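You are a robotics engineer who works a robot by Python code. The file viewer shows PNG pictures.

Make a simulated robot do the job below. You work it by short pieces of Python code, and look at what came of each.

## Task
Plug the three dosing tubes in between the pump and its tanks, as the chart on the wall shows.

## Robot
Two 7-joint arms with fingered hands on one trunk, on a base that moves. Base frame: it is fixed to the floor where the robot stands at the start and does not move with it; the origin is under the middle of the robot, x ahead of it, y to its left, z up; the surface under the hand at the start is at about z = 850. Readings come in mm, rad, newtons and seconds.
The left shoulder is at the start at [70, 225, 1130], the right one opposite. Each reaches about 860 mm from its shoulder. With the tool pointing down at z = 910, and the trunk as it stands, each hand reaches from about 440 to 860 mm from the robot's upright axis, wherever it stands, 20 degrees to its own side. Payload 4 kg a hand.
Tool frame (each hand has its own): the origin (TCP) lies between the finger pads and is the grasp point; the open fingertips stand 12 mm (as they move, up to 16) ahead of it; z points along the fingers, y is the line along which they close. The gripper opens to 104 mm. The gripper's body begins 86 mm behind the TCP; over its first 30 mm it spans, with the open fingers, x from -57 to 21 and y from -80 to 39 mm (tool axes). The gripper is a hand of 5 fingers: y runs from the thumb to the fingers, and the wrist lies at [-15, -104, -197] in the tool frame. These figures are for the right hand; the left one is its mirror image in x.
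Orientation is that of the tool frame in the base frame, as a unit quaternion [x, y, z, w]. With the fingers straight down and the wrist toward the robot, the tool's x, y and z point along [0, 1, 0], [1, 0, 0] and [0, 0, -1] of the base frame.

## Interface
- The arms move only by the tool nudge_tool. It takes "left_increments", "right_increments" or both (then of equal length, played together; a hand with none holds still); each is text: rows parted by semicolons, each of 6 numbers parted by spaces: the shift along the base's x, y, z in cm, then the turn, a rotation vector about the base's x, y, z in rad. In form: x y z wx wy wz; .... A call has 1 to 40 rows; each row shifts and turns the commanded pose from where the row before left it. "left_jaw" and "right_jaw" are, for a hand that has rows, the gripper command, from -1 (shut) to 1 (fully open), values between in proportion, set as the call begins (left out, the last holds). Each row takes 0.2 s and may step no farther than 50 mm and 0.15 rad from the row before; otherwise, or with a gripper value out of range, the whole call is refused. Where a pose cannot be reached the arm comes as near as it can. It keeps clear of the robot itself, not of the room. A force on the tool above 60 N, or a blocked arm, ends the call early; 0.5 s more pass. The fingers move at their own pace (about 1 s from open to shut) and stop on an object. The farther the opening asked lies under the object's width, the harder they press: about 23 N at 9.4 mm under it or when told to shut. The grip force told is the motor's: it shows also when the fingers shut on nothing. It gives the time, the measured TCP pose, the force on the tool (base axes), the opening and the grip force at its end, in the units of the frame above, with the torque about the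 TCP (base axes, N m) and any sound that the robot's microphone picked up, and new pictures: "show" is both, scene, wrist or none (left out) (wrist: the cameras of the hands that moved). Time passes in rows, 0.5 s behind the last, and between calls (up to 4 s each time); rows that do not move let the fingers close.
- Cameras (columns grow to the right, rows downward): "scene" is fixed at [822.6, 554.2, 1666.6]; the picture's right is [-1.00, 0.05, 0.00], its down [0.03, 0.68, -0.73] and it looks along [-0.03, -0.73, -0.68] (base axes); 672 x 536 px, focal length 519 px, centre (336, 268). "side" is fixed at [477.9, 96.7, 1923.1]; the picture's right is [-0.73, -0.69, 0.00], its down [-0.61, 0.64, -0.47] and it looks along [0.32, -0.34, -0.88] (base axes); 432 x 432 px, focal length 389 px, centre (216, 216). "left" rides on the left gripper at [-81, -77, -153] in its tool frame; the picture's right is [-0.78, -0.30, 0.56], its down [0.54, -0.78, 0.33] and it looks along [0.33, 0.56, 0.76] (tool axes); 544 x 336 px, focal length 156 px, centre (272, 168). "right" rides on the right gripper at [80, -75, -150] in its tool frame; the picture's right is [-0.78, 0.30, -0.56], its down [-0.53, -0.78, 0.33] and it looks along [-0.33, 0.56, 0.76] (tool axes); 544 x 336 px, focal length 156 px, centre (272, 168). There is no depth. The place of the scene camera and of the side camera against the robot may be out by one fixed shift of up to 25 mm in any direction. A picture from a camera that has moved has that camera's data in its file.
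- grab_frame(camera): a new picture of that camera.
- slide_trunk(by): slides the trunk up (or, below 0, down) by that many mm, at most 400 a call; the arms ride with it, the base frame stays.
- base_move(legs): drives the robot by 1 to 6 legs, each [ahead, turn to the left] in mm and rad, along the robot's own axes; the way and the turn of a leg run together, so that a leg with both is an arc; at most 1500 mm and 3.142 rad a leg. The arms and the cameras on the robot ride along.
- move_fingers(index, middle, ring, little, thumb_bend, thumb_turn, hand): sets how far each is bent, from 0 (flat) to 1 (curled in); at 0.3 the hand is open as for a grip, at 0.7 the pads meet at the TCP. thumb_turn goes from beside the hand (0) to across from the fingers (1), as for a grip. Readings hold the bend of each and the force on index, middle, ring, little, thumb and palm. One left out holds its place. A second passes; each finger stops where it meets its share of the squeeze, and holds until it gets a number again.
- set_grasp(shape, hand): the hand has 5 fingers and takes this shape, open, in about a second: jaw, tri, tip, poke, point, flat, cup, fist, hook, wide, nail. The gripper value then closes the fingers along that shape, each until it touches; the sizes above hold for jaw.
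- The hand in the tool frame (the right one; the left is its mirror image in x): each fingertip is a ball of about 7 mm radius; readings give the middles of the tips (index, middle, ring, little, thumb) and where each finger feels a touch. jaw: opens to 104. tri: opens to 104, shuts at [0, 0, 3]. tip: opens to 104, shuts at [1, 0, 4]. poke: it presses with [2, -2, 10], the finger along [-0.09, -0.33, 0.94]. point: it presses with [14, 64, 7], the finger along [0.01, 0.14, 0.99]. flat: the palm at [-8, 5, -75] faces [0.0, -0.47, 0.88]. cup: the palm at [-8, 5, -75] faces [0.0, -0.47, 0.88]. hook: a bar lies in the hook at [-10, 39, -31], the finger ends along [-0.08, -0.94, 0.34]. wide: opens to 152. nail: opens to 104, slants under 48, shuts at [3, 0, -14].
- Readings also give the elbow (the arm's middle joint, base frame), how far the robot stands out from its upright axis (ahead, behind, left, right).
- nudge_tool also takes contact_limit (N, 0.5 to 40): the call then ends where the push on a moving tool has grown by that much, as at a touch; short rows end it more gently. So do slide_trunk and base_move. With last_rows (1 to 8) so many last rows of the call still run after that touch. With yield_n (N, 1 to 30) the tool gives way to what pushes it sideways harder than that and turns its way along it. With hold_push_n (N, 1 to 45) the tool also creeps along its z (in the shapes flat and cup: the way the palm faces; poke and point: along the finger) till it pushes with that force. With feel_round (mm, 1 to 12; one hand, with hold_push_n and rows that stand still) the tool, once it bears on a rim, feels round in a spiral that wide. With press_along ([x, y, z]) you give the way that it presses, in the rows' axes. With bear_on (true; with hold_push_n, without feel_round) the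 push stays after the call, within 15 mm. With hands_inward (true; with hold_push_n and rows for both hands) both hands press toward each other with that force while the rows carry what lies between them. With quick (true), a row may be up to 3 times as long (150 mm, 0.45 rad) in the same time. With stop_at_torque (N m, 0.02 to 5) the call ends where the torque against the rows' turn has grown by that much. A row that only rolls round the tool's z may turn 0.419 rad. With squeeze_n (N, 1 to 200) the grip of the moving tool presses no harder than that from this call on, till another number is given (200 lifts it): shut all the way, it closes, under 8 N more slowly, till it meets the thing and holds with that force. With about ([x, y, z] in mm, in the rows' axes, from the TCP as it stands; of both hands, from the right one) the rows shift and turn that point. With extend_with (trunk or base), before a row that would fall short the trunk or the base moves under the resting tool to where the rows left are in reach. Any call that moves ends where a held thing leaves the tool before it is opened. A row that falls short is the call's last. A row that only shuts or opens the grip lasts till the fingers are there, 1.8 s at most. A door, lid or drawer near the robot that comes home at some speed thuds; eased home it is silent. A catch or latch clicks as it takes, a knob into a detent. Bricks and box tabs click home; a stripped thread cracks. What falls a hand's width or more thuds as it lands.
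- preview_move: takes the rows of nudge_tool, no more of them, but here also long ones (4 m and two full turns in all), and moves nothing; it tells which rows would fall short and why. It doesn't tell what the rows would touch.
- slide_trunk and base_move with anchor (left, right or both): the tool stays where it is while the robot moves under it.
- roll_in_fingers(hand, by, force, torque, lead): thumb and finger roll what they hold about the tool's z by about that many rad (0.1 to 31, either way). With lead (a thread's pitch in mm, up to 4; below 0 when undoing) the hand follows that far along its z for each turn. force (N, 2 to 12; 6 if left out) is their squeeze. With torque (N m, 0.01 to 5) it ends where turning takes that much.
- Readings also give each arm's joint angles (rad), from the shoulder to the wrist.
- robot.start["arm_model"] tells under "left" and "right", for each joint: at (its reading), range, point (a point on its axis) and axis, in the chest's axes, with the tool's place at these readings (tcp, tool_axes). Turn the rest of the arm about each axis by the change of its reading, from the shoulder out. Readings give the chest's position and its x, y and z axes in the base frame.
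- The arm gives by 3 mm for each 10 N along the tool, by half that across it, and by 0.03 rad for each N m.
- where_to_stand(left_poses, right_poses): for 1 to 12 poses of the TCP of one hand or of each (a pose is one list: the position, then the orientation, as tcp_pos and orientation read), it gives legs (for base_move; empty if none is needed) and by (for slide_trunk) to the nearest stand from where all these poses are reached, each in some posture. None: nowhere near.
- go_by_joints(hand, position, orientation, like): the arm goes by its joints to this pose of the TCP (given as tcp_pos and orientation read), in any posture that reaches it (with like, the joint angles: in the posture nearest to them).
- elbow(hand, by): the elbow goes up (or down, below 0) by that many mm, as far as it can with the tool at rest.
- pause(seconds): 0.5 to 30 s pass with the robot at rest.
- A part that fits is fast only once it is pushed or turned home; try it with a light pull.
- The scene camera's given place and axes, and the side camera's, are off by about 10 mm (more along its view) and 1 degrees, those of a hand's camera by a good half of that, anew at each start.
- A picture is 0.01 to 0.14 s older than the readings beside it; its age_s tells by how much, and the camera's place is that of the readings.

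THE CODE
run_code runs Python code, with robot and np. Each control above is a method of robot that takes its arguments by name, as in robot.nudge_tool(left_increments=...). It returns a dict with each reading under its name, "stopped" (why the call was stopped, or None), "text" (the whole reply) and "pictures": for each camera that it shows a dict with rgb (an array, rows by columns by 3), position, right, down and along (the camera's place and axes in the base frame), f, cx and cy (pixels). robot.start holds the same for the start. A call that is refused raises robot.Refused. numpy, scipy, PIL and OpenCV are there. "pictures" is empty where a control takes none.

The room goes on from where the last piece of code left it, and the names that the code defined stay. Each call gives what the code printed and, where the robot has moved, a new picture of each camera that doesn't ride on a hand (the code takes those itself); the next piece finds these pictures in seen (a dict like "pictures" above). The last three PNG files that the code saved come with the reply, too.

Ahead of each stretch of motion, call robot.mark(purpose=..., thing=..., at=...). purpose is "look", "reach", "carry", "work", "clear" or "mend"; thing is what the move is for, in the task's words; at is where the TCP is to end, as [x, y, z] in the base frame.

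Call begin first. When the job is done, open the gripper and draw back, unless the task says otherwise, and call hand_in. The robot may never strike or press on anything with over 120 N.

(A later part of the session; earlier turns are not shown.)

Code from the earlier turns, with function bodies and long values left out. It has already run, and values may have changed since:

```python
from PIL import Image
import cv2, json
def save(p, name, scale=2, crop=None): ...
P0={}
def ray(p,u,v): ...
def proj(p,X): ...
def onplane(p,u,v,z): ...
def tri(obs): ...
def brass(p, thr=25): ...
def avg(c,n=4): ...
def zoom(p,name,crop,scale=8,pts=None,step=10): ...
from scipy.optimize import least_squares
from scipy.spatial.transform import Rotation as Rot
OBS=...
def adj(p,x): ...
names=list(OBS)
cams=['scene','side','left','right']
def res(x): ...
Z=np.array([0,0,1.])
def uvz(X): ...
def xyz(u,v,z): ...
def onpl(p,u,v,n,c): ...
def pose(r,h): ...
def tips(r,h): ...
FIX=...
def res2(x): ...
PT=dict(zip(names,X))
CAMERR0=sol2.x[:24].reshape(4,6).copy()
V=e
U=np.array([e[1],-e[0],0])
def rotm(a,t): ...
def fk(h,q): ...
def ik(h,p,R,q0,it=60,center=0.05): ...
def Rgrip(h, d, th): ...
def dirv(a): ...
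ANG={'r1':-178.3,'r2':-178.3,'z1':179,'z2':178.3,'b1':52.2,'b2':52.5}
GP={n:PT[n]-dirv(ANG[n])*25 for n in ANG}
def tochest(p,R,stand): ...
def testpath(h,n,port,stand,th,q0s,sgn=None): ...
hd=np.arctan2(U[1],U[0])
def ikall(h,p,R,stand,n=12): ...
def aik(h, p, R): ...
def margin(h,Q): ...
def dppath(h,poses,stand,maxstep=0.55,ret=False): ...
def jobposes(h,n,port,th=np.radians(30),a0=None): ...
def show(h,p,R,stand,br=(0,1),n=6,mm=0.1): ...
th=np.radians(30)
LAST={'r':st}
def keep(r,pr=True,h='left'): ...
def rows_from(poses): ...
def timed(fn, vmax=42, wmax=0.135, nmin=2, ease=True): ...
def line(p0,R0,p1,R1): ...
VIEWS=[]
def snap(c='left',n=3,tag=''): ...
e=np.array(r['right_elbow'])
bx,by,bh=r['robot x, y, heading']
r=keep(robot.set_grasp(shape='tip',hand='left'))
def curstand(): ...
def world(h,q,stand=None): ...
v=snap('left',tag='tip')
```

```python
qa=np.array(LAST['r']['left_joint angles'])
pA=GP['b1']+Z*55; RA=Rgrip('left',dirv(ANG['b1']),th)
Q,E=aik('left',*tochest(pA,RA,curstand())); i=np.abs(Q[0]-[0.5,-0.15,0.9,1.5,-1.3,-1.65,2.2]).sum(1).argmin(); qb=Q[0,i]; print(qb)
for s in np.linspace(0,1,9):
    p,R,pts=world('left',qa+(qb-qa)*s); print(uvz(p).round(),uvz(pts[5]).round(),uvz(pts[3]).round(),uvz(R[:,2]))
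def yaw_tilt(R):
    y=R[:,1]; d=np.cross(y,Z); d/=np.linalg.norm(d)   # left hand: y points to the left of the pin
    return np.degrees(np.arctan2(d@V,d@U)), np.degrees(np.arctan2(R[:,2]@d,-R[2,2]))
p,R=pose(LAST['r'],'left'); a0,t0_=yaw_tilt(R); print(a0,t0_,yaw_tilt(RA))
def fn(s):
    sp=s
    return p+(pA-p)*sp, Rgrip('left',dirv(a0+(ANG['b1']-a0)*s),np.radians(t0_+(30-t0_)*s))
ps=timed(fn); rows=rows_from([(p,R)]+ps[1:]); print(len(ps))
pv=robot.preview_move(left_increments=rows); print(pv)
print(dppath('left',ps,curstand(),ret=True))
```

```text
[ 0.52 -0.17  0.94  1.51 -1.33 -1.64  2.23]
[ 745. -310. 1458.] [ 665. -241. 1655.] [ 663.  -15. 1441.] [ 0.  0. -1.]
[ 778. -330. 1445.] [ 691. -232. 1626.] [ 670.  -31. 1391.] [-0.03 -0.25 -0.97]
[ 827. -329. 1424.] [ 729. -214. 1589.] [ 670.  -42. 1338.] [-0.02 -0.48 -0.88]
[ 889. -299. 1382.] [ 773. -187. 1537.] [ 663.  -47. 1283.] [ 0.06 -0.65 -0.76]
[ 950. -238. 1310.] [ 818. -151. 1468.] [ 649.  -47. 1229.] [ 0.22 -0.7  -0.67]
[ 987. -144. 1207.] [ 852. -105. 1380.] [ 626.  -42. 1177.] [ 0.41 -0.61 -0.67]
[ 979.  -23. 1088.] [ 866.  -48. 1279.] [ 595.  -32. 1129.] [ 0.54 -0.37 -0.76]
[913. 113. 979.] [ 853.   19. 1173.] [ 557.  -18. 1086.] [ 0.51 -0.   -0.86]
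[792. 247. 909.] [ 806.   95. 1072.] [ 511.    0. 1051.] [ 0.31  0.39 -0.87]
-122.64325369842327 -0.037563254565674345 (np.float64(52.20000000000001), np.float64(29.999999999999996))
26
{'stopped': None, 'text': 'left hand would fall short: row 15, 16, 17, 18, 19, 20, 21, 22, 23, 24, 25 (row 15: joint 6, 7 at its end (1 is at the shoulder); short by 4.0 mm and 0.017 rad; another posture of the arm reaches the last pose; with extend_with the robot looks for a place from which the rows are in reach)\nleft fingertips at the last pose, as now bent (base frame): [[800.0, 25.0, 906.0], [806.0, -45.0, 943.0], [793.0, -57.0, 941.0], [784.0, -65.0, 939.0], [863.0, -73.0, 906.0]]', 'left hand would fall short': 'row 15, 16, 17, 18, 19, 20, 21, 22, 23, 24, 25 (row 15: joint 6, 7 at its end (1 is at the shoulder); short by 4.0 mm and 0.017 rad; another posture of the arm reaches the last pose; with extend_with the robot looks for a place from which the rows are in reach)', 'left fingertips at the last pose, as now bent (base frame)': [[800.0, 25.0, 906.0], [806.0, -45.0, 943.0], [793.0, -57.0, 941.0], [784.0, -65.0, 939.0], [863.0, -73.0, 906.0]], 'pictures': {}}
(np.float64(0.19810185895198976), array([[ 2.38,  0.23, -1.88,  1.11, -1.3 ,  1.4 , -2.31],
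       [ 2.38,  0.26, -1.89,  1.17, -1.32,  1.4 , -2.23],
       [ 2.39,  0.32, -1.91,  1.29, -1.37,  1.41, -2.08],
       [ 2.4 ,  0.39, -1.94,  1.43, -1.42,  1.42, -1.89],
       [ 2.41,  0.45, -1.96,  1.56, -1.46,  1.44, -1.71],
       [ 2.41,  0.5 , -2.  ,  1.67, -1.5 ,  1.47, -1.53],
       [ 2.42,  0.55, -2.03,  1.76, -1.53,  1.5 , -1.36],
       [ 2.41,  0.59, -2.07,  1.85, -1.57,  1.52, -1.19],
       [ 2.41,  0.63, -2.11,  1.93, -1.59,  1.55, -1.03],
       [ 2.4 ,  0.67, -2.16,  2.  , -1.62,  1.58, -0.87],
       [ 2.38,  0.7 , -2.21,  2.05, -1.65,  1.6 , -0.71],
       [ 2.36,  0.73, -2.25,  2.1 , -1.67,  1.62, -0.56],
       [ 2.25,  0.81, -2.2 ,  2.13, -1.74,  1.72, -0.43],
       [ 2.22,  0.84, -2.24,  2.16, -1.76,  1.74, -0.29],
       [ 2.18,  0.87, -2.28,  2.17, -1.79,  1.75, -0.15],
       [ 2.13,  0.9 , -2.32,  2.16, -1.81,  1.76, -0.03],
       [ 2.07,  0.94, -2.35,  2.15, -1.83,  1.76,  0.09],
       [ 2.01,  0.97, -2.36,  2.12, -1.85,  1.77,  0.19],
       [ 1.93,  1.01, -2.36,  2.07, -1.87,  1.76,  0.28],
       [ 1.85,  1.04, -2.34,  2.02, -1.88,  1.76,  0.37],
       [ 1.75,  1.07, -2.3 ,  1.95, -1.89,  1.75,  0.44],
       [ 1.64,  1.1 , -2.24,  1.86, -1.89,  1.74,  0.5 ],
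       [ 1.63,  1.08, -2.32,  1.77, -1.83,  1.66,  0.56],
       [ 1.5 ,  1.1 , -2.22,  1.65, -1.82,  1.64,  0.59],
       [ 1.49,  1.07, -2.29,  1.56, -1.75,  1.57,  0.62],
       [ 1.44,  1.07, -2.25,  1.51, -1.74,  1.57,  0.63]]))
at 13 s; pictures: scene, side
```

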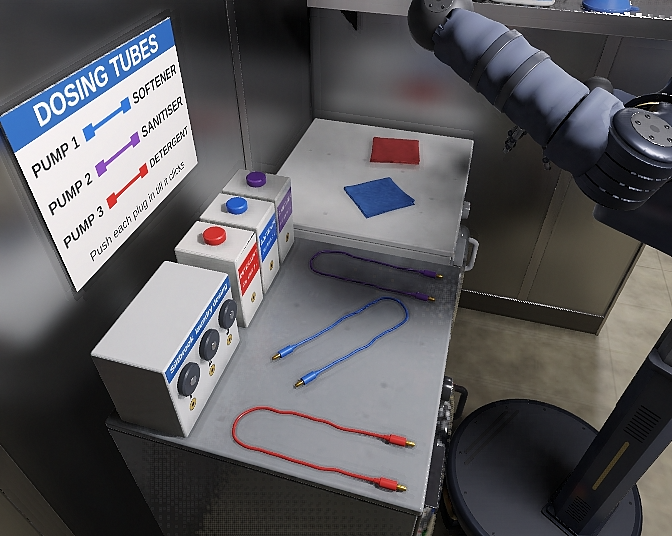

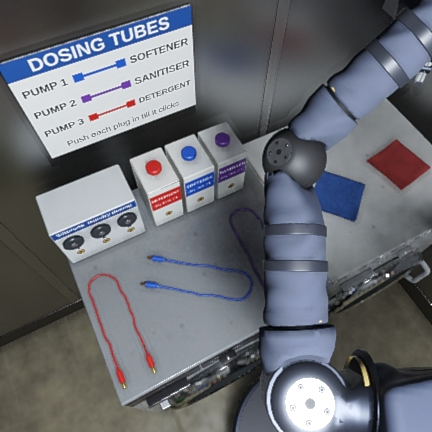

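```python
pW=xyz(745,130,1040); RW=Rgrip('left',dirv(10),th)
show('left',pW,RW,curstand(),br=(0,),n=12)
Q,E=aik('left',*tochest(pW,RW,curstand())); i=np.abs(Q[0]-[0.4,-0.15,0.7,1.9,-0.9,-1.65,1.7]).sum(1).argmin(); qb=Q[0,i]; print(qb)
for s in np.linspace(0,1,9):
    p,R,pts=world('left',qa+(qb-qa)*s); print(uvz(p).round(),uvz(pts[5]).round(),uvz(pts[3]).round(),uvz(R[:,2]))
```

```text
br 0 0.12 [ 0.18 -0.28  0.33  2.23 -1.17 -1.79  1.57] [ 404.   16. 1019.]
  br 0 0.14 [ 0.15 -0.21  0.28  2.23 -1.12 -1.87  1.6 ] [ 410.   38. 1012.]
  br 0 0.11 [ 1.75  1.11 -2.25  2.23  1.11 -1.9  -2.62] [ 678.  283. 1346.]
  br 0 0.16 [ 1.87  1.05 -2.4   2.23  1.15 -1.82 -2.58] [ 682.  271. 1366.]
[ 0.24 -0.42  0.44  2.23 -1.24 -1.64  1.51]
[ 745. -310. 1458.] [ 665. -241. 1655.] [ 663.  -15. 1441.] [ 0.  0. -1.]
[ 745. -349. 1421.] [ 655. -255. 1604.] [ 666.  -42. 1378.] [ 0.03 -0.15 -0.99]
[ 752. -369. 1394.] [ 654. -252. 1558.] [ 658.  -61. 1313.] [ 0.04 -0.34 -0.94]
[ 773. -363. 1368.] [ 662. -233. 1512.] [ 637.  -71. 1248.] [ 0.06 -0.51 -0.86]
[ 809. -327. 1329.] [ 677. -203. 1460.] [ 606.  -74. 1187.] [ 0.14 -0.64 -0.76]
[ 846. -256. 1268.] [ 692. -163. 1400.] [ 564.  -70. 1133.] [ 0.28 -0.66 -0.69]
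[ 861. -149. 1185.] [ 697. -113. 1333.] [ 513.  -60. 1088.] [ 0.44 -0.55 -0.71]
[ 831.  -15. 1099.] [ 686.  -55. 1264.] [ 455.  -45. 1056.] [ 0.54 -0.29 -0.79]
[ 745.  130. 1040.] [ 653.    8. 1203.] [ 393.  -28. 1038.] [ 0.49  0.09 -0.87]
at 13 s; pictures: none, as the robot has not moved
```

```python
HPTS=np.array([[0,60,5],[0,-60,5],[-20,50,-50],[50,40,-50],[-95,-85,-160],[0,0,0]],float)
def clear(p,R):
    W=uvz(p+HPTS@R.T); du=945-W[:,0]; dz=W[:,2]-1055
    d=np.where((du>0)&(dz>0),np.hypot(du,dz),np.maximum(du,dz)); return min(d.min(),(W[:,2]-848).min())
out=[]
for u in [720,760,800]:
 for v_ in [150,200,250]:
  for z in [930,970,1010]:
   for a in [0,20,40]:
    pW=xyz(u,v_,z); RW=Rgrip('left',dirv(a),th); rr=aik('left',*tochest(pW,RW,curstand()))
    if rr is None: continue
    Q=rr[0][0]; m=margin('left',Q); m[(Q[:,2]<0.2)|(Q[:,0]>0.8)]=-1; i=m.argmax()
    if m[i]<0.15: continue
    c=min(clear(*world('left',qa+(Q[i]-qa)*s)[:2]) for s in np.linspace(0.5,1,11))
    out.append((round(m[i],2),round(c),u,v_,z,a,Q[i]))
out=[o for o in out if o[1]>=45]; out.sort(key=lambda o:-o[0])
for o in out[:14]: print(o)
```

```text
(np.float64(0.37), 51, 760, 150, 930, 0, array([-0.12, -0.03,  0.27,  2.07, -0.77, -1.63,  1.88]))
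(np.float64(0.34), 72, 720, 150, 930, 0, array([-0.24, -0.05,  0.21,  2.17, -0.78, -1.66,  1.92]))
(np.float64(0.31), 67, 720, 200, 930, 0, array([-0.29, -0.05,  0.37,  2.2 , -0.68, -1.57,  1.84]))
(np.float64(0.31), 52, 720, 250, 930, 0, array([-0.32, -0.05,  0.53,  2.21, -0.56, -1.47,  1.75]))
(np.float64(0.31), 52, 760, 150, 970, 0, array([-0.05, -0.09,  0.31,  2.16, -0.82, -1.68,  1.72]))
(np.float64(0.25), 62, 760, 150, 1010, 0, array([ 0.04, -0.15,  0.36,  2.24, -0.89, -1.72,  1.56]))
(np.float64(0.24), 82, 720, 150, 970, 0, array([-0.17, -0.12,  0.26,  2.27, -0.84, -1.7 ,  1.76]))
(np.float64(0.24), 54, 720, 200, 930, 20, array([-0.1 , -0.11,  0.38,  2.07, -0.89, -1.77,  2.01]))
(np.float64(0.24), 48, 720, 250, 1010, 20, array([ 0.05, -0.15,  0.61,  2.27, -0.94, -1.77,  1.62]))
(np.float64(0.24), 45, 760, 200, 1010, 0, array([ 0.04, -0.15,  0.54,  2.27, -0.79, -1.63,  1.44]))
(np.float64(0.22), 55, 720, 200, 970, 20, array([-0.02, -0.17,  0.43,  2.17, -0.98, -1.79,  1.85]))
(np.float64(0.22), 48, 760, 200, 1010, 20, array([ 0.18, -0.17,  0.51,  2.12, -1.06, -1.79,  1.69]))
(np.float64(0.21), 61, 720, 200, 970, 0, array([-0.18, -0.17,  0.46,  2.3 , -0.74, -1.57,  1.63]))
(np.float64(0.2), 47, 760, 150, 970, 20, array([ 0.13, -0.19,  0.37,  2.  , -1.08, -1.8 ,  1.9 ]))
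at 13 s; pictures: none, as the robot has not moved
```

```python
pW=xyz(750,155,945); RW=Rgrip('left',dirv(3),th)
Q,E=aik('left',*tochest(pW,RW,curstand())); i=np.abs(Q[0]-[-0.1,-0.08,0.32,2.1,-0.8,-1.65,1.83]).sum(1).argmin(); qb=Q[0,i]; print(qb, min(clear(*world('left',qa+(qb-qa)*s)[:2]) for s in np.linspace(0.5,1,11)))
robot.mark(purpose='reach',thing='blue dosing tube, first plug',at=list(map(float,GP['b1'])))
r=keep(robot.go_by_joints(hand='left',position=list(map(float,pW)),orientation=list(map(float,Rot.from_matrix(RW).as_quat())),like=list(map(float,qb))))
print(r['chest position'])
v=snap('left',tag='W1'); save(v,'a.png',2.5); snap('scene',tag='W1')
```

```text
[-0.1  -0.1   0.31  2.12 -0.84 -1.65  1.83] 55.62658643360737
t 16.8 stop None | uvz [750.3 155.8 945.4] F(uvz) [-0.4  0.2 -0.4] w 103.8 g 0.0 q [-0.12 -0.04  0.26  2.11 -0.8  -1.71  1.88] elb [ 365.  135. 1002.]
[186.6, -89.7, 1329.2]
at 17 s; pictures: scene, side, a.png
```

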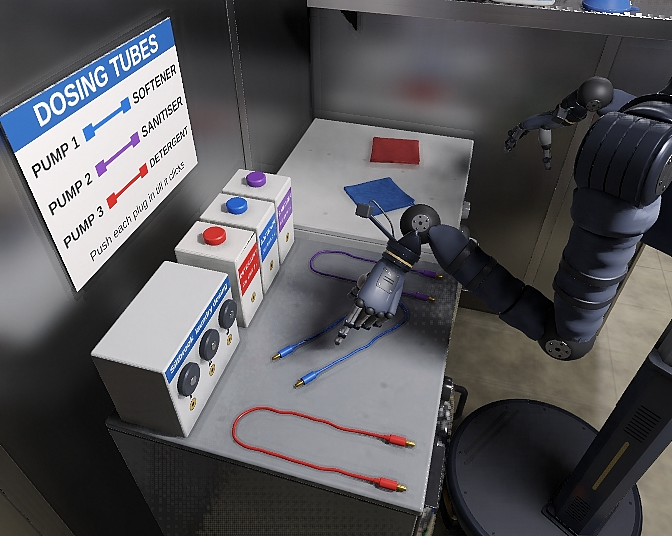

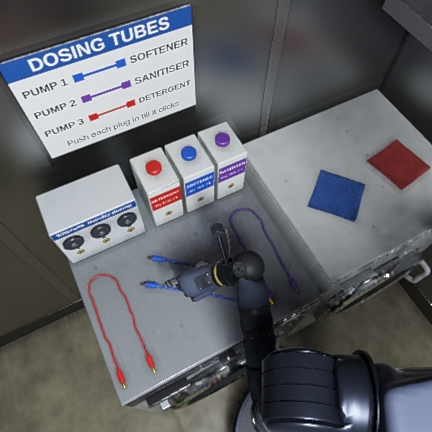

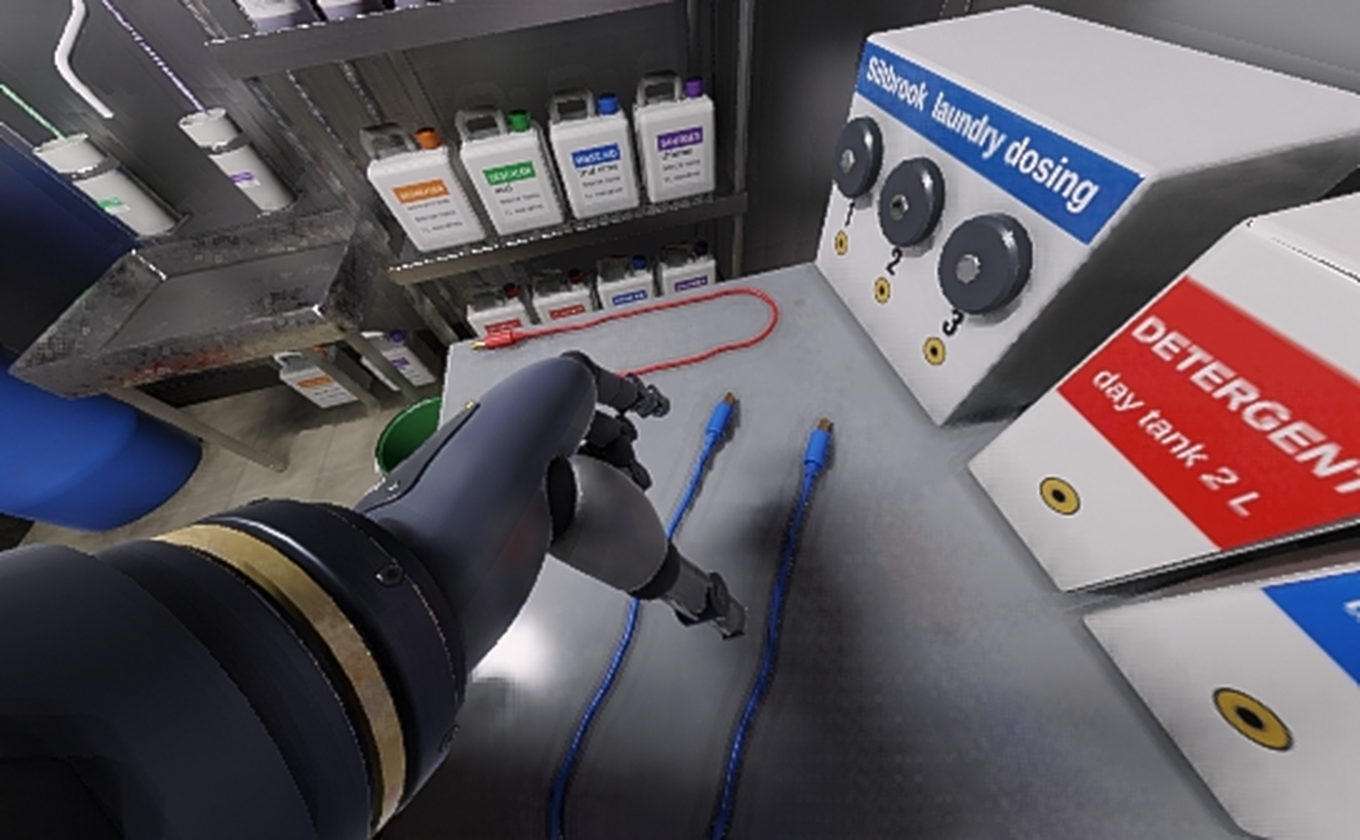

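```python
def cur(): return pose(LAST['r'],'left')
def gfn(p1,a1,t1=30,p0=None,via=None):
    p,R=cur(); a0,t0=yaw_tilt(R)
    if p0 is not None: p=p0
    if a0>90: a0-=360
    R00=Rgrip('left',dirv(a0),np.radians(t0)); werr=Rot.from_matrix(R@R00.T).as_rotvec()
    def fn(s):
        if via is None: q=p+(p1-p)*s
        else:
            c=[p]+list(via)+[p1]
            while len(c)>1: c=[a+(b-a)*s for a,b in zip(c[:-1],c[1:])]
            q=c[0]
        return q, Rot.from_rotvec(werr*(1-s)).as_matrix()@Rgrip('left',dirv(a0+(a1-a0)*s),np.radians(t0+(t1-t0)*s))
    return fn
def prev(ps):
    t=robot.preview_move(left_increments=rows_from(ps))['text']; ok=t.startswith('every row is in reach')
    if not ok: print(t)
    return ok
def go(ps,**kw):
    if not prev(ps): raise RuntimeError('short')
    return keep(robot.nudge_tool(left_increments=rows_from(ps),**kw))
def jaw(w): return float(2*w/104-1)
ps=timed(gfn(GP['b1']+Z*45,ANG['b1']),vmax=35,wmax=0.12); print(len(ps))
r=go(ps,left_jaw=jaw(40))
print(r['left_fingertips'])
v=snap('left',tag='W2'); save(v,'a.png',2.5); snap('scene',tag='W2')
```

```text
11
t 19.1 stop None | uvz [791.8 246.5 897.6] F(uvz) [-0.2  0.   0.7] w 40.7 g 0.0 q [ 0.3   0.06  0.56  1.48 -0.94 -1.93  2.41] elb [ 499.   94. 1022.]
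[[-1.5, 27.0, 3.5], [8.8, -3.5, -46.7], [25.2, -7.0, -53.9], [35.5, -8.4, -61.6], [0.8, -27.9, 3.3]]
at 19 s; pictures: scene, side, a.png
```

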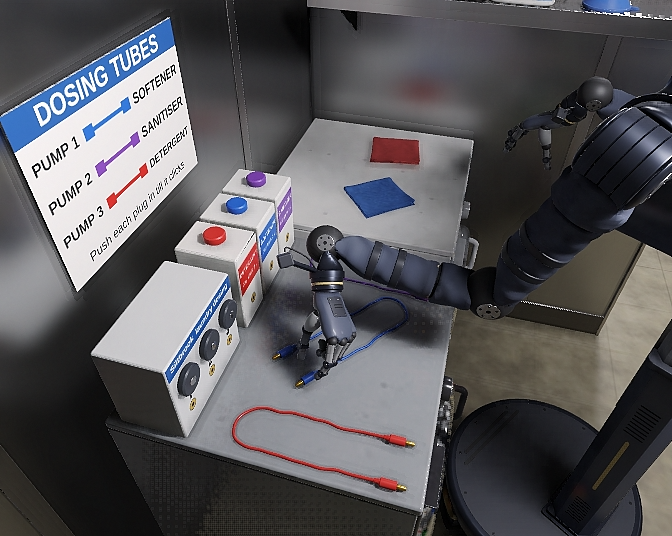

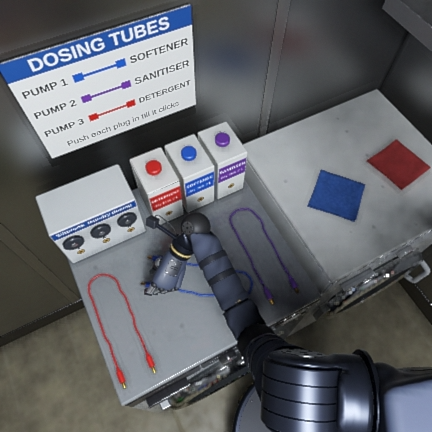

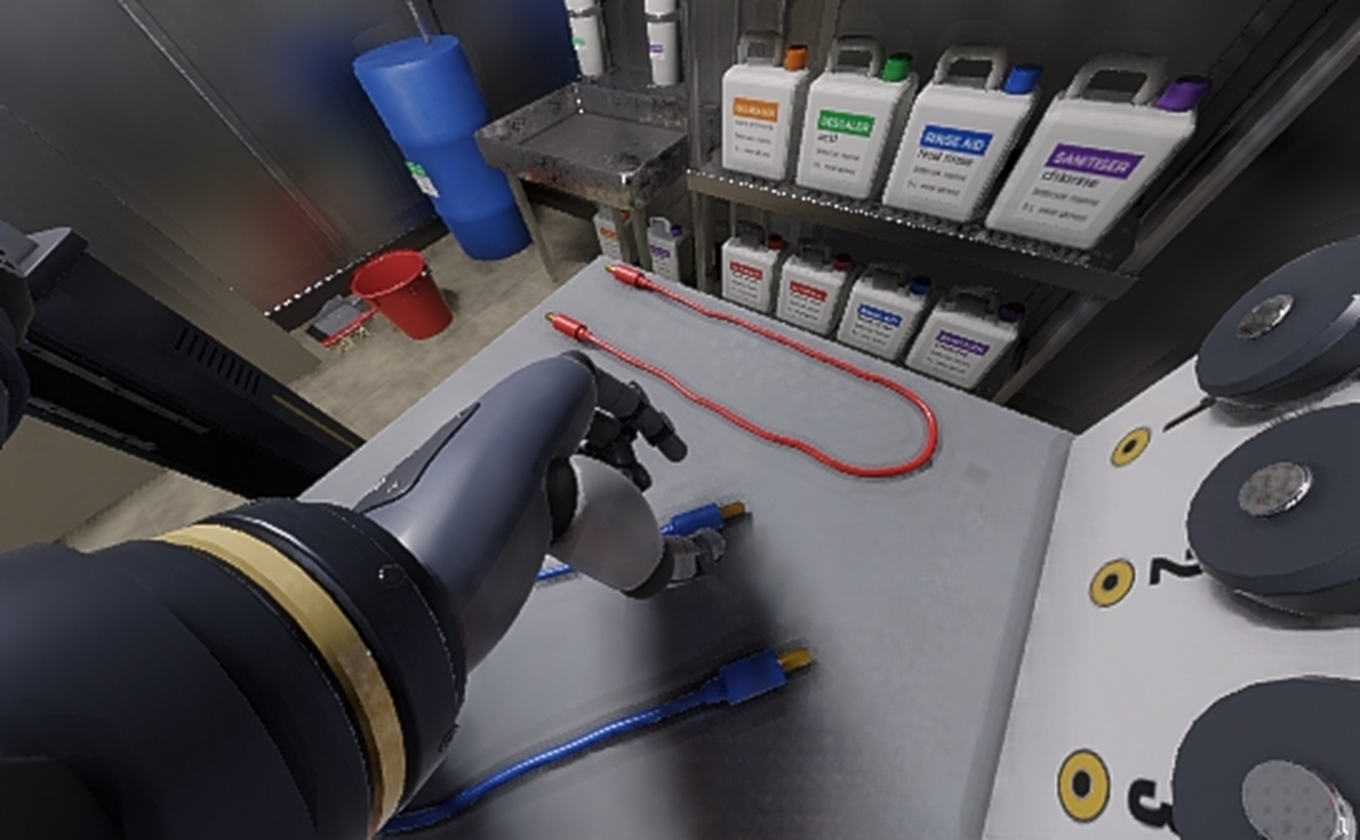

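```python
from scipy.ndimage import map_coordinates
def cadj(p,x):
    B=np.column_stack([p['right'],p['down'],p['along']]); B=Rot.from_matrix(B).as_matrix()
    q=dict(p); q['position']=p['position']+B@x[:3]; Bn=B@Rot.from_rotvec(x[3:6]).as_matrix()
    q['right'],q['down'],q['along']=Bn.T; return q
def brassmap(im):
    im=im.astype(float); return (0.5*(im[...,0]+im[...,1])-im[...,2])
def port_px(p,Xp,search=6):
    # centre of the brass ring near the projection of Xp, by matching on the face plane
    g=np.arange(-24,24.01,0.25); A,B=np.meshgrid(g,g)
    uv=proj(p,Xp+A[...,None]*V+B[...,None]*Z); bm=brassmap(p['rgb'])
    I=map_coordinates(bm,[uv[...,1]-.5,uv[...,0]-.5],order=1,cval=0).astype(np.float32)
    k=np.arange(-12,12.01,0.25); a,b=np.meshgrid(k,k); rr=np.hypot(a,b)
    T=cv2.GaussianBlur(((rr<8.5)&(rr>3.6)).astype(np.float32),(0,0),4)
    Cc=cv2.matchTemplate(I,T,cv2.TM_CCOEFF_NORMED); j,i=np.unravel_index(Cc.argmax(),Cc.shape)
    off=(i*0.25-12,j*0.25-12); return proj(p,Xp+off[0]*V+off[1]*Z),float(Cc.max()),off
LV=[v for v in VIEWS if v['cam']=='left']
xl=np.zeros(6)
B=np.column_stack([P0['left'][k] for k in ['right','down','along']]); xl=np.r_[B.T@CAMERR0[2,:3],B.T@CAMERR0[2,3:]]*0.5
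for v in LV:
    pc=cadj(v,xl); print(v['tag'])
    for n in names[:6]:
        uv=proj(pc,PT[n])
        if 5<uv[0]<539 and 5<uv[1]<331: print('  ',n,uv,port_px(pc,PT[n]))
def rect(p,Xp,half=16,res=0.05):
    g=np.arange(-half,half,res); A,B=np.meshgrid(-g,-g); uv=proj(p,Xp+A[...,None]*V+B[...,None]*Z)
    return np.stack([map_coordinates(p['rgb'][...,c].astype(float),[uv[...,1]-.5,uv[...,0]-.5],order=3) for c in range(3)],-1).clip(0,255).astype(np.uint8)
Image.fromarray(np.hstack([rect(cadj(LV[-1],xl),PT['p3']),rect(cadj(LV[-2],xl),PT['tS'])])).save('a.png')
zoom(LV[-1],'b.png',(250,160,350,300),9)
```

```text
start
   p1 [289.48 129.1 ] (array([289.76, 129.34]), 0.703143835067749, (np.float64(-0.25), np.float64(-2.25)))
   p2 [305.1  122.61] (array([305.3 , 123.11]), 0.7233095169067383, (np.float64(0.5), np.float64(-3.5)))
   p3 [322.69 115.32] (array([322.81, 115.85]), 0.7255701422691345, (np.float64(0.5), np.float64(-3.25)))
   tD [355.57 101.7 ] (array([355.42, 102.54]), 0.7577788233757019, (np.float64(1.0), np.float64(-4.0)))
   tS [390.64  87.07] (array([390.23,  88.26]), 0.7754753232002258, (np.float64(1.0), np.float64(-4.75)))
   tZ [433.73  69.23] (array([432.83,  70.91]), 0.7855242490768433, (np.float64(1.0), np.float64(-5.5)))
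up
   p1 [306.25 148.25] (array([306.6 , 148.21]), 0.6546651721000671, (np.float64(-1.75), np.float64(-0.75)))
   p2 [319.71 143.83] (array([320.2 , 143.96]), 0.6721430420875549, (np.float64(-1.75), np.float64(-2.75)))
   p3 [334.56 138.97] (array([335.01, 139.15]), 0.6806469559669495, (np.float64(-1.5), np.float64(-3.0)))
   tD [361.43 130.19] (array([361.56, 130.77]), 0.6992570161819458, (np.float64(0.0), np.float64(-5.25)))
   tS [388.93 121.11] (array([388.96, 121.97]), 0.6996723413467407, (np.float64(-0.25), np.float64(-6.75)))
   tZ [421.16 110.58] (array([421.05, 111.69]), 0.7098630666732788, (np.float64(-0.75), np.float64(-7.75)))
stand
   p1 [235.73 321.83] (array([234.56, 321.86]), 0.5879881381988525, (np.float64(-5.25), np.float64(11.25)))
   p2 [243.53 308.14] (array([242.63, 307.92]), 0.5844578742980957, (np.float64(-5.25), np.float64(10.0)))
   p3 [251.37 294.41] (array([250.52, 294.48]), 0.5657391548156738, (np.float64(-2.25), np.float64(8.0)))
   tD [263.84 272.63] (array([263.08, 272.71]), 0.5818484425544739, (np.float64(-1.0), np.float64(7.0)))
   tS [274.67 253.52] (array([273.93, 254.05]), 0.6127617955207825, (np.float64(2.5), np.float64(4.25)))
   tZ [285.52 234.54] (array([284.31, 234.53]), 0.3217155337333679, (np.float64(0.0), np.float64(12.0)))
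tip
   p1 [235.75 321.92] (array([234.6 , 321.82]), 0.5944764018058777, (np.float64(-6.25), np.float64(11.75)))
   p2 [243.55 308.23] (array([242.59, 307.98]), 0.5502440333366394, (np.float64(-5.75), np.float64(10.75)))
   p3 [251.39 294.5 ] (array([250.6 , 294.51]), 0.5652666687965393, (np.float64(-2.5), np.float64(7.75)))
   tD [263.86 272.71] (array([263.1 , 272.83]), 0.5718992948532104, (np.float64(-0.75), np.float64(6.75)))
   tS [274.69 253.6 ] (array([273.96, 254.05]), 0.5855157971382141, (np.float64(2.0), np.float64(4.75)))
   tZ [285.55 234.62] (array([284.33, 235.56]), 0.45641472935676575, (np.float64(5.25), np.float64(6.75)))
W1
   p1 [336.05  98.37] (array([336.65,  97.4 ]), 0.8080256581306458, (np.float64(-1.25), np.float64(3.25)))
   p2 [352.57 117.4 ] (array([352.89, 116.19]), 0.8635013699531555, (np.float64(0.5), np.float64(2.75)))
   p3 [373.95 142.12] (array([373.77, 140.44]), 0.90235435962677, (np.float64(2.25), np.float64(2.25)))
   tD [424.71 200.79] (array([423.56, 198.41]), 0.8825578093528748, (np.float64(3.25), np.float64(1.25)))
   tS [503.66 291.6 ] (array([500.18, 287.3 ]), 0.8532023429870605, (np.float64(3.75), np.float64(0.25)))
W2
   p1 [451.43 181.11] (array([452.24, 178.82]), 0.8905328512191772, (np.float64(3.25), np.float64(0.75)))
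   p2 [444.02 236.48] (array([444.49, 232.99]), 0.8759046196937561, (np.float64(4.0), np.float64(0.0)))
   p3 [432.72 319.42] (array([432.99, 313.89]), 0.8250113129615784, (np.float64(4.0), np.float64(-0.5)))
at 19 s; pictures: a.png, b.png
```

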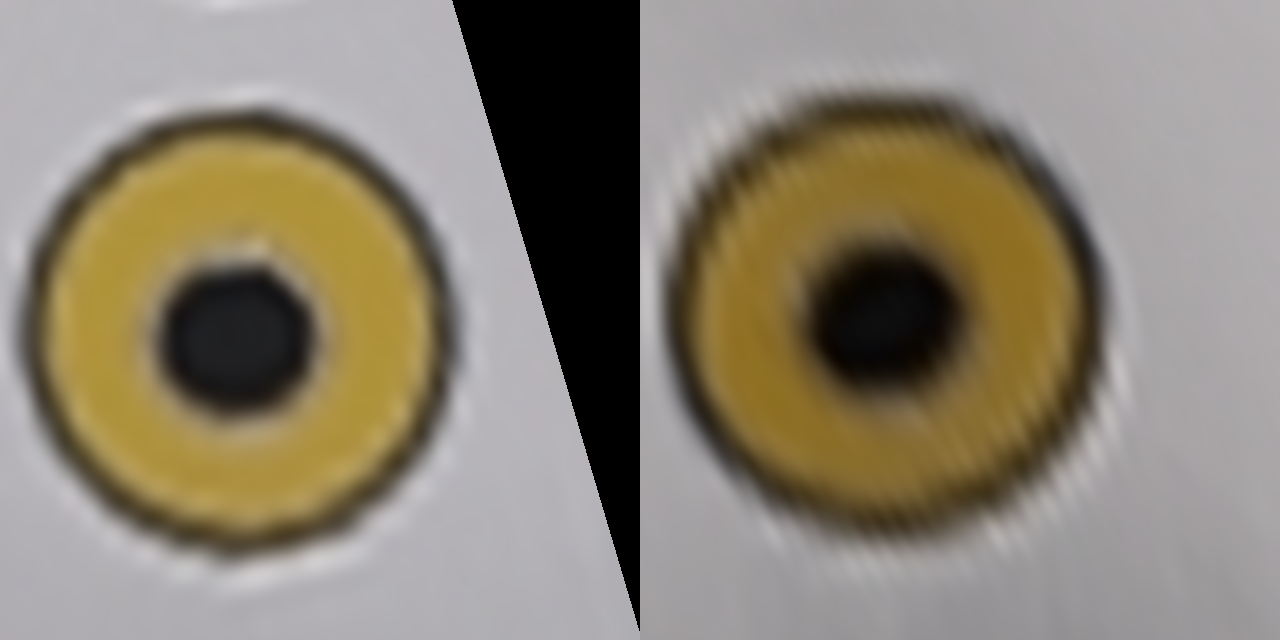

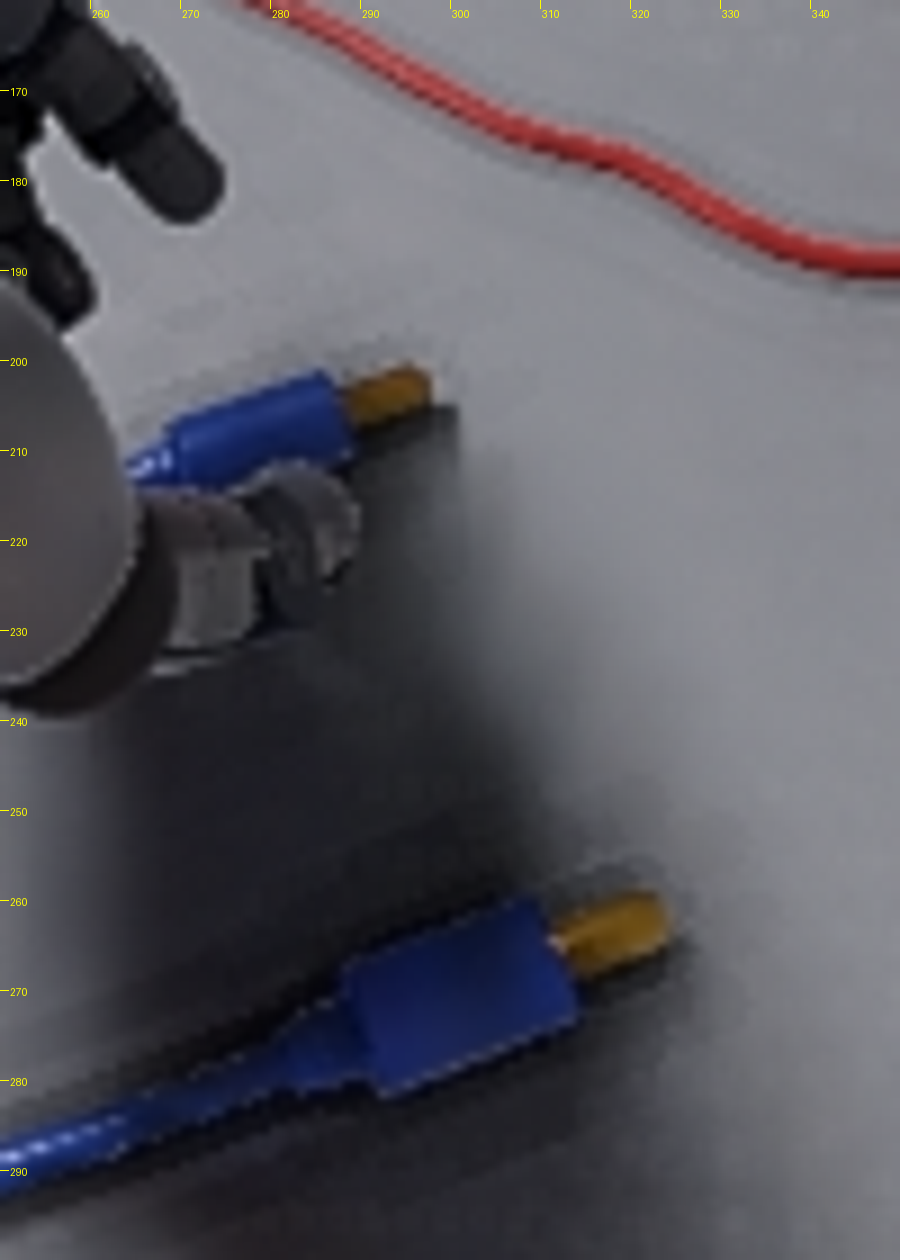

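```python
def port_px(p,Xp,half=12):
    g=np.arange(-half-13,half+13.01,0.2); A,B=np.meshgrid(g,g)
    uv=proj(p,Xp+A[...,None]*V+B[...,None]*Z); bm=brassmap(p['rgb'])
    I=map_coordinates(bm,[uv[...,1]-.5,uv[...,0]-.5],order=1,mode='nearest').astype(np.float32)
    k=np.arange(-13,13.01,0.2); a,b=np.meshgrid(k,k); rr=np.hypot(a,b)
    mmpx=((Xp-p['position'])@p['along'])/p['f']
    T=cv2.GaussianBlur(((rr<9.6)&(rr>4.4)).astype(np.float32),(0,0),max(2,0.6*mmpx/0.2))
    Cc=cv2.matchTemplate(I,T,cv2.TM_CCOEFF_NORMED); j,i=np.unravel_index(Cc.argmax(),Cc.shape)
    off=(i*0.2-half,j*0.2-half); return proj(p,Xp+off[0]*V+off[1]*Z),float(Cc.max()),np.round(off,1)
PORTS=names[:6]
for c in ['scene','side','right']: P0[c]['cam']=c; P0[c]['tag']='start'
XC={c:np.r_[np.column_stack([P0[c][k] for k in ['right','down','along']]).T@CAMERR0[i,:3],np.column_stack([P0[c][k] for k in ['right','down','along']]).T@CAMERR0[i,3:]] for i,c in enumerate(cams)}
XC['left']=xl
def cal(p): return cadj(p,XC[p['cam']])
BO=[]  # (view, name or fixed point, uv, sigma)
def addports(v,thr=0.66,only=None,pr=True):
    pc=cal(v); out=[]
    for n in (only or PORTS):
        uv=proj(pc,PT[n])
        if (PT[n]-pc['position'])@pc['along']>30 and 14<uv[0]<v['rgb'].shape[1]-14 and 14<uv[1]<v['rgb'].shape[0]-14:
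            q,sc,off=port_px(pc,PT[n])
            if sc>thr: BO.append((v,n,q,0.25 if sc>0.8 else 0.35)); out.append((n,round(sc,2),off.tolist()))
    if pr: print(v['cam'],v['tag'],out)
for v in [P0['scene'],P0['side'],P0['right']]+[v for v in LV if v['tag'] in('start','up','W1','W2')]: addports(v)
for n in names[6:]:
    for c,uv in OBS[n].items(): BO.append((P0[c],n,np.array(uv),0.5))
for c,Xf,uv in FIX: BO.append((P0[c],Xf,np.array(uv),1.2))
T2=tips(LV[-1]['state'],'left'); BO.append((LV[-1],T2[0],np.array([270.2,180.0]),0.7)); BO.append((LV[-1],T2[4],np.array([283.6,217.6]),1.2))
def bundle(pr=True):
    global PT,XC,U,V
    vs=[]; 
    for o in BO:
        if o[0]['cam']=='left' and not any(o[0] is w for w in vs): vs.append(o[0])
    vi={id(w):i for i,w in enumerate(vs)}
    allv={id(o[0]):o[0] for o in BO}; nP=len(names)
    def f(x):
        Xs=dict(zip(names,x[24:24+3*nP].reshape(-1,3))); dv=x[24+3*nP:].reshape(-1,6); r=[]
        Cs={k:cadj(w,x[6*cams.index(w['cam']):][:6]+(dv[vi[k]] if k in vi else 0)) for k,w in allv.items()}
        for w,n,uv,s in BO: r+=list((proj(Cs[id(w)],Xs[n] if isinstance(n,str) else n)-uv)/s)
        for i,c in enumerate(cams):
            s=(15,0.015) if i<2 else (4,0.008)
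            r+=list(x[6*i:6*i+3]/s[0])+list(x[6*i+3:6*i+6]/s[1])
        r+=list((dv/np.array([.5,.5,.5,.0015,.0015,.0015])).ravel())
        A=np.array([Xs[n] for n in names]); r+=list((A[6:,2]-A[6:,2].mean())/0.5)+list((A[:6,2]-A[:6,2].mean())/0.2)
        e=A[0]-A[5]; nn=np.array([e[1],-e[0],0]); nn/=np.linalg.norm(nn); r+=list((A[:6]@nn-(A[:6]@nn).mean())/0.3)
        return np.array(r)
    x0=np.r_[np.concatenate([XC[c] for c in cams]),np.array([PT[n] for n in names]).ravel(),np.zeros(6*len(vs))]
    s=least_squares(f,x0,loss='soft_l1',x_scale='jac')
    for i,c in enumerate(cams): XC[c]=s.x[6*i:6*i+6]
    PT=dict(zip(names,s.x[24:24+3*nP].reshape(-1,3)))
    e=PT['p1']-PT['tZ']; e[2]=0; V=e/np.linalg.norm(e); U=np.array([V[1],-V[0],0])
    sd=np.sqrt(np.diag(np.linalg.inv(s.jac.T@s.jac)))
    if pr:
        print('ang',np.degrees(np.arctan2(U[1],U[0])),'rms',np.sqrt(np.mean(s.fun[:2*len(BO)]**2)))
        for n in names[:6]+['b1']: print(n,uvz(PT[n]))
        print('left',np.round(XC['left'],4).tolist(),'sd',np.round(sd[12:18],4).tolist(),'sd p1',sd[24:27])
        for w,d in zip(vs,s.x[24+3*nP:].reshape(-1,6)): print('  ',w['tag'],np.round(d[:3],1),np.round(d[3:]*1000,1))
    return s
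s=bundle()
```

```text
scene start [('p1', 0.88, [0.2, 0.0]), ('p2', 0.85, [-0.2, -0.4]), ('p3', 0.82, [0.2, 0.0]), ('tD', 0.8, [0.2, -0.2]), ('tS', 0.79, [0.0, -0.8]), ('tZ', 0.75, [0.0, -1.2])]
side start [('p1', 0.75, [-0.2, -0.8]), ('p2', 0.75, [-0.4, -1.0]), ('p3', 0.74, [0.0, -0.6]), ('tD', 0.74, [-0.2, -0.6]), ('tS', 0.74, [0.0, -1.4]), ('tZ', 0.72, [0.2, -0.6])]
right start [('p1', 0.81, [-0.4, -0.8]), ('p2', 0.86, [0.2, -0.8]), ('p3', 0.85, [0.6, -0.6]), ('tD', 0.86, [-0.2, -0.2]), ('tS', 0.87, [-0.2, 0.0]), ('tZ', 0.87, [0.4, 0.4])]
left start [('p1', 0.84, [-0.2, -2.4]), ('p2', 0.84, [0.6, -3.6]), ('p3', 0.83, [0.4, -3.4]), ('tD', 0.82, [0.8, -4.0]), ('tS', 0.82, [1.0, -5.0]), ('tZ', 0.81, [1.0, -5.6])]
left up [('p1', 0.84, [-1.6, -1.2]), ('p2', 0.85, [-1.6, -2.8]), ('p3', 0.85, [-1.2, -3.4]), ('tD', 0.85, [-0.2, -5.0]), ('tS', 0.82, [-0.4, -6.8]), ('tZ', 0.8, [-0.6, -7.8])]
left W1 [('p1', 0.79, [-1.0, 3.2]), ('p2', 0.86, [0.6, 2.6]), ('p3', 0.92, [2.2, 2.0]), ('tD', 0.97, [3.2, 1.2]), ('tS', 0.97, [3.8, 0.2])]
left W2 [('p1', 0.93, [3.4, 0.6]), ('p2', 0.97, [4.0, -0.2]), ('p3', 0.97, [4.2, -0.6])]
ang -19.09125174640855 rms 0.3809491816895043
p1 [958.51 385.9  897.34]
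p2 [958.48 311.   897.36]
p3 [958.57 236.   897.39]
tD [958.49 115.86 897.34]
tS [958.52  10.81 897.34]
tZ [958.51 -94.05 897.35]
b1 [807.49 268.36 857.61]
left [-3.5114, -0.1484, -7.8866, -0.0018, 0.0004, -0.0109] sd [0.9016, 0.9496, 1.4033, 0.0021, 0.0022, 0.0031] sd p1 [1.05 1.09 1.62]
   start [ 0.1 -0.5 -0.1] [ 0.9  0.4 -0.3]
   up [-0.1  0.   0. ] [-0.2 -0.8 -0.4]
   W1 [ 0.3  0.2 -0.1] [-0.6  0.7  0.2]
   W2 [-0.2  0.2  0.1] [-0.1 -0.3  0.3]
at 19 s; pictures: none, as the robot has not moved
```

```python
from scipy.spatial import ConvexHull
from PIL import ImageDraw
CIR=np.linspace(0,2*np.pi,28,endpoint=False)
DIM=dict(rb=7.5,Lb=28.,rp=3.3,Lp=16.5)
def axis_of(yaw,pit): return dirv(yaw)*np.cos(np.radians(pit))+Z*np.sin(np.radians(pit))
def rings(F,d,prof):
    a=np.cross(Z,d); a/=np.linalg.norm(a); b=np.cross(d,a)
    return np.concatenate([F+d*s+r*(np.cos(CIR)[:,None]*a+np.sin(CIR)[:,None]*b) for s,r in prof])
def hullsd(uv,P):
    h=ConvexHull(uv); return (P@h.equations[:,:2].T+h.equations[:,2]).max(-1)
def parts(F,d,D=None):
    D=D or DIM
    return (rings(F,d,[(0,D['rb']),(-D['Lb'],D['rb'])]), rings(F,d,[(0,D['rp']),(D['Lp']-2.5,D['rp']),(D['Lp'],D['rp']*0.55)]), rings(F,d,[(-D['Lb'],4.8),(-D['Lb']-12,3.2)]))
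def classes(rgb,col):
    im=rgb.astype(float); r,g,b=im[...,0],im[...,1],im[...,2]; mx=im.max(-1)+25
    body={'b':(b-np.maximum(r,g))/mx/0.42,'r':(r-g-np.maximum(g-b,0)*1.5)/mx/0.5,'z':(np.minimum(r*1.2,b)-g)/mx/0.34}[col]
    pin=(np.minimum(r*0.85,g)-b)/mx/0.33
    return np.clip(body,0,1),np.clip(pin,0,1)
def fingermask(pc,state,P,F):
    p,R=pose(state,'left'); T=np.array(state['left_fingertips']); m=np.zeros(P.shape[:-1],bool)
    side=np.sign((pc['position']-p)@R[:,1])
    caps=[(T[0],T[0]+np.array([-4,16,-40]),9.0)] if side>0 else [(T[4],T[4]+np.array([0,-9,-16]),9.5),(T[4]+np.array([0,-9,-16]),T[4]+np.array([0,-22,-50]),12.)]
    for a,b,rad in caps:
        for s in np.linspace(0,1,10):
            X_=p+R@(a+(b-a)*s); m|=np.linalg.norm(P-proj(pc,X_),axis=-1)<rad*pc['f']/((X_-pc['position'])@pc['along'])*1.08+0.5
    return m
def fitplug(views,col,F0,yaw0,pit0=0,zfix=None,pitsd=20,held=False,name='a.png',dims=False,extra=None,pr=True):
    x=np.r_[F0,yaw0,pit0,[DIM[k] for k in DIM]].astype(float)
    for blur in (2.0,1.0,0.5):
        data=[]
        for v in views:
            pc=cal(v); uv=np.concatenate([proj(pc,q) for q in parts(x[:3],axis_of(x[3],x[4]))[:2]])
            m=7 if blur>1.5 else 4
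            lo=np.maximum(np.floor(uv.min(0)-m),0).astype(int); hi=np.minimum(np.ceil(uv.max(0)+m),v['rgb'].shape[1::-1]).astype(int)
            xs,ys=np.meshgrid(np.arange(lo[0],hi[0])+.5,np.arange(lo[1],hi[1])+.5); P=np.stack([xs,ys],-1)
            cb,cp=classes(v['rgb'][lo[1]:hi[1],lo[0]:hi[0]],col)
            if blur>0.6: cb=cv2.GaussianBlur(cb,(0,0),blur*0.8); cp=cv2.GaussianBlur(cp,(0,0),blur*0.8)
            pb,pp,pt_=parts(x[:3],axis_of(x[3],x[4]))
            w=(np.minimum(hullsd(proj(pc,pb),P),hullsd(proj(pc,pp),P))<m).astype(float)
            tail=rings(x[:3],axis_of(x[3],x[4]),[(-DIM['Lb']-2,5.5),(-DIM['Lb']-25,5.5)]); w[hullsd(proj(pc,tail),P)<0.5]=0
            if held: w[fingermask(pc,v['state'],P,x[:3])]=0
            data.append((pc,P,cb,cp,w))
        def f(x):
            D=dict(zip(DIM,x[5:])); d=axis_of(x[3],x[4]); pb,pp,_=parts(x[:3],d,D); r=[]
            for pc,P,cb,cp,w in data:
                sb=1/(1+np.exp(np.clip(hullsd(proj(pc,pb),P)/(blur*0.65),-30,30))); sp=1/(1+np.exp(np.clip(hullsd(proj(pc,pp),P)/(blur*0.65),-30,30)))
                if (pc['position']-x[:3])@d>0: sb=sb*(1-sp)
                else: sp=sp*(1-sb)
                r+=[((sb-cb)*w).ravel()/0.4,((sp-cp)*w).ravel()/0.4]
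            r.append([(x[4]-pit0)/pitsd]); r.append((x[5:]-np.array(list(DIM.values())))/(1.0 if dims else 0.01))
            if zfix is not None: r.append([(x[2]-zfix)/0.2])
            if extra is not None: r.append(extra(x[:3],d))
            return np.concatenate(r)
        s=least_squares(f,x,diff_step=None,x_scale=[1,1,1,2,2,1,1,1,1],max_nfev=40); x=s.x
    sd=np.sqrt(np.diag(np.linalg.inv(s.jac.T@s.jac)))
    if pr: print('front uvz',uvz(x[:3]),'yaw %.1f pitch %.1f'%(x[3],x[4]),'dims',x[5:],'sd',sd[:5])
    if name: overlay(views,x[:3],axis_of(x[3],x[4]),name)
    return x[:3],x[3],x[4]
def overlay(views,F,d,name,port=None,size=640):
    ims=[]
    for v in views:
        pc=cal(v); c=proj(pc,F-d*3); half=int(np.clip(45*pc['f']/((F-pc['position'])@pc['along']),16,60)); x0,y0=int(c[0])-half,int(c[1])-half
        im=Image.fromarray(v['rgb']).crop((x0,y0,x0+2*half,y0+2*half)).resize((size,size),Image.BICUBIC); k=size/(2*half); dr=ImageDraw.Draw(im)
        for q in parts(F,d)[:2]:
            uv=proj(pc,q); hh=uv[ConvexHull(uv).vertices]; pts=[tuple((a-[x0,y0])*k) for a in hh]; dr.line(pts+pts[:1],fill=(0,255,0))
        if port is not None:
            for rad in (4,10):
                pts=[tuple((a-[x0,y0])*k) for a in proj(pc,rings(PT[port],U,[(0,rad)]))]; dr.line(pts+pts[:1],fill=(0,255,255))
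        ims.append(np.array(im))
    Image.fromarray(np.hstack(ims)).save(name)
vW1,vW2=LV[-2],LV[-1]
PL={}
PL['b2']=fitplug([vW1,vW2,P0['scene']],'b',PT['b2']-dirv(52.5)*8,52.5,dims=True,name='a.png')
PL['b1']=fitplug([vW1,P0['scene']],'b',PT['b1']-dirv(52.5)*8,52.5,name=None)
PL['b1']=fitplug([vW2,P0['scene']],'b',PT['b1']-dirv(52.5)*8,52.5,held=False,name='b.png')
for n in ['r1','r2','z1','z2']: PL[n]=fitplug([P0['scene'],P0['left']],n[0],PT[n]-dirv(ANG[n])*8,ANG[n],pitsd=0.5,name=None)
```

```text
front uvz [867.52 213.   854.44] yaw 52.9 pitch -2.8 dims [ 8.59 29.34  3.44 15.62] sd [0.14 0.11 0.28 0.27 1.04]
front uvz [802.55 260.58 855.28] yaw 52.6 pitch -3.4 dims [ 7.5 28.   3.3 16.5] sd [0.21 0.21 0.31 0.67 1.25]
front uvz [802.81 260.37 854.57] yaw 51.4 pitch -6.0 dims [ 7.5 28.   3.3 16.5] sd [0.13 0.12 0.23 0.43 0.87]
front uvz [593.38 410.49 856.07] yaw -180.7 pitch 0.5 dims [ 7.5 28.   3.3 16.5] sd [0.17 0.26 0.53 0.56 0.48]
front uvz [593.35 330.75 856.26] yaw -180.1 pitch -0.2 dims [ 7.5 28.   3.3 16.5] sd [0.23 0.26 0.46 0.   0.45]
front uvz [605.1  -26.2  857.26] yaw 174.9 pitch -0.1 dims [ 7.5 28.   3.3 16.5] sd [0.21 0.27 0.44 0.64 0.48]
front uvz [ 598.65 -106.    857.08] yaw 175.1 pitch -0.2 dims [ 7.5 28.   3.3 16.5] sd [0.18 0.3  0.49 0.57 0.48]
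at 19 s; pictures: a.png, b.png
```

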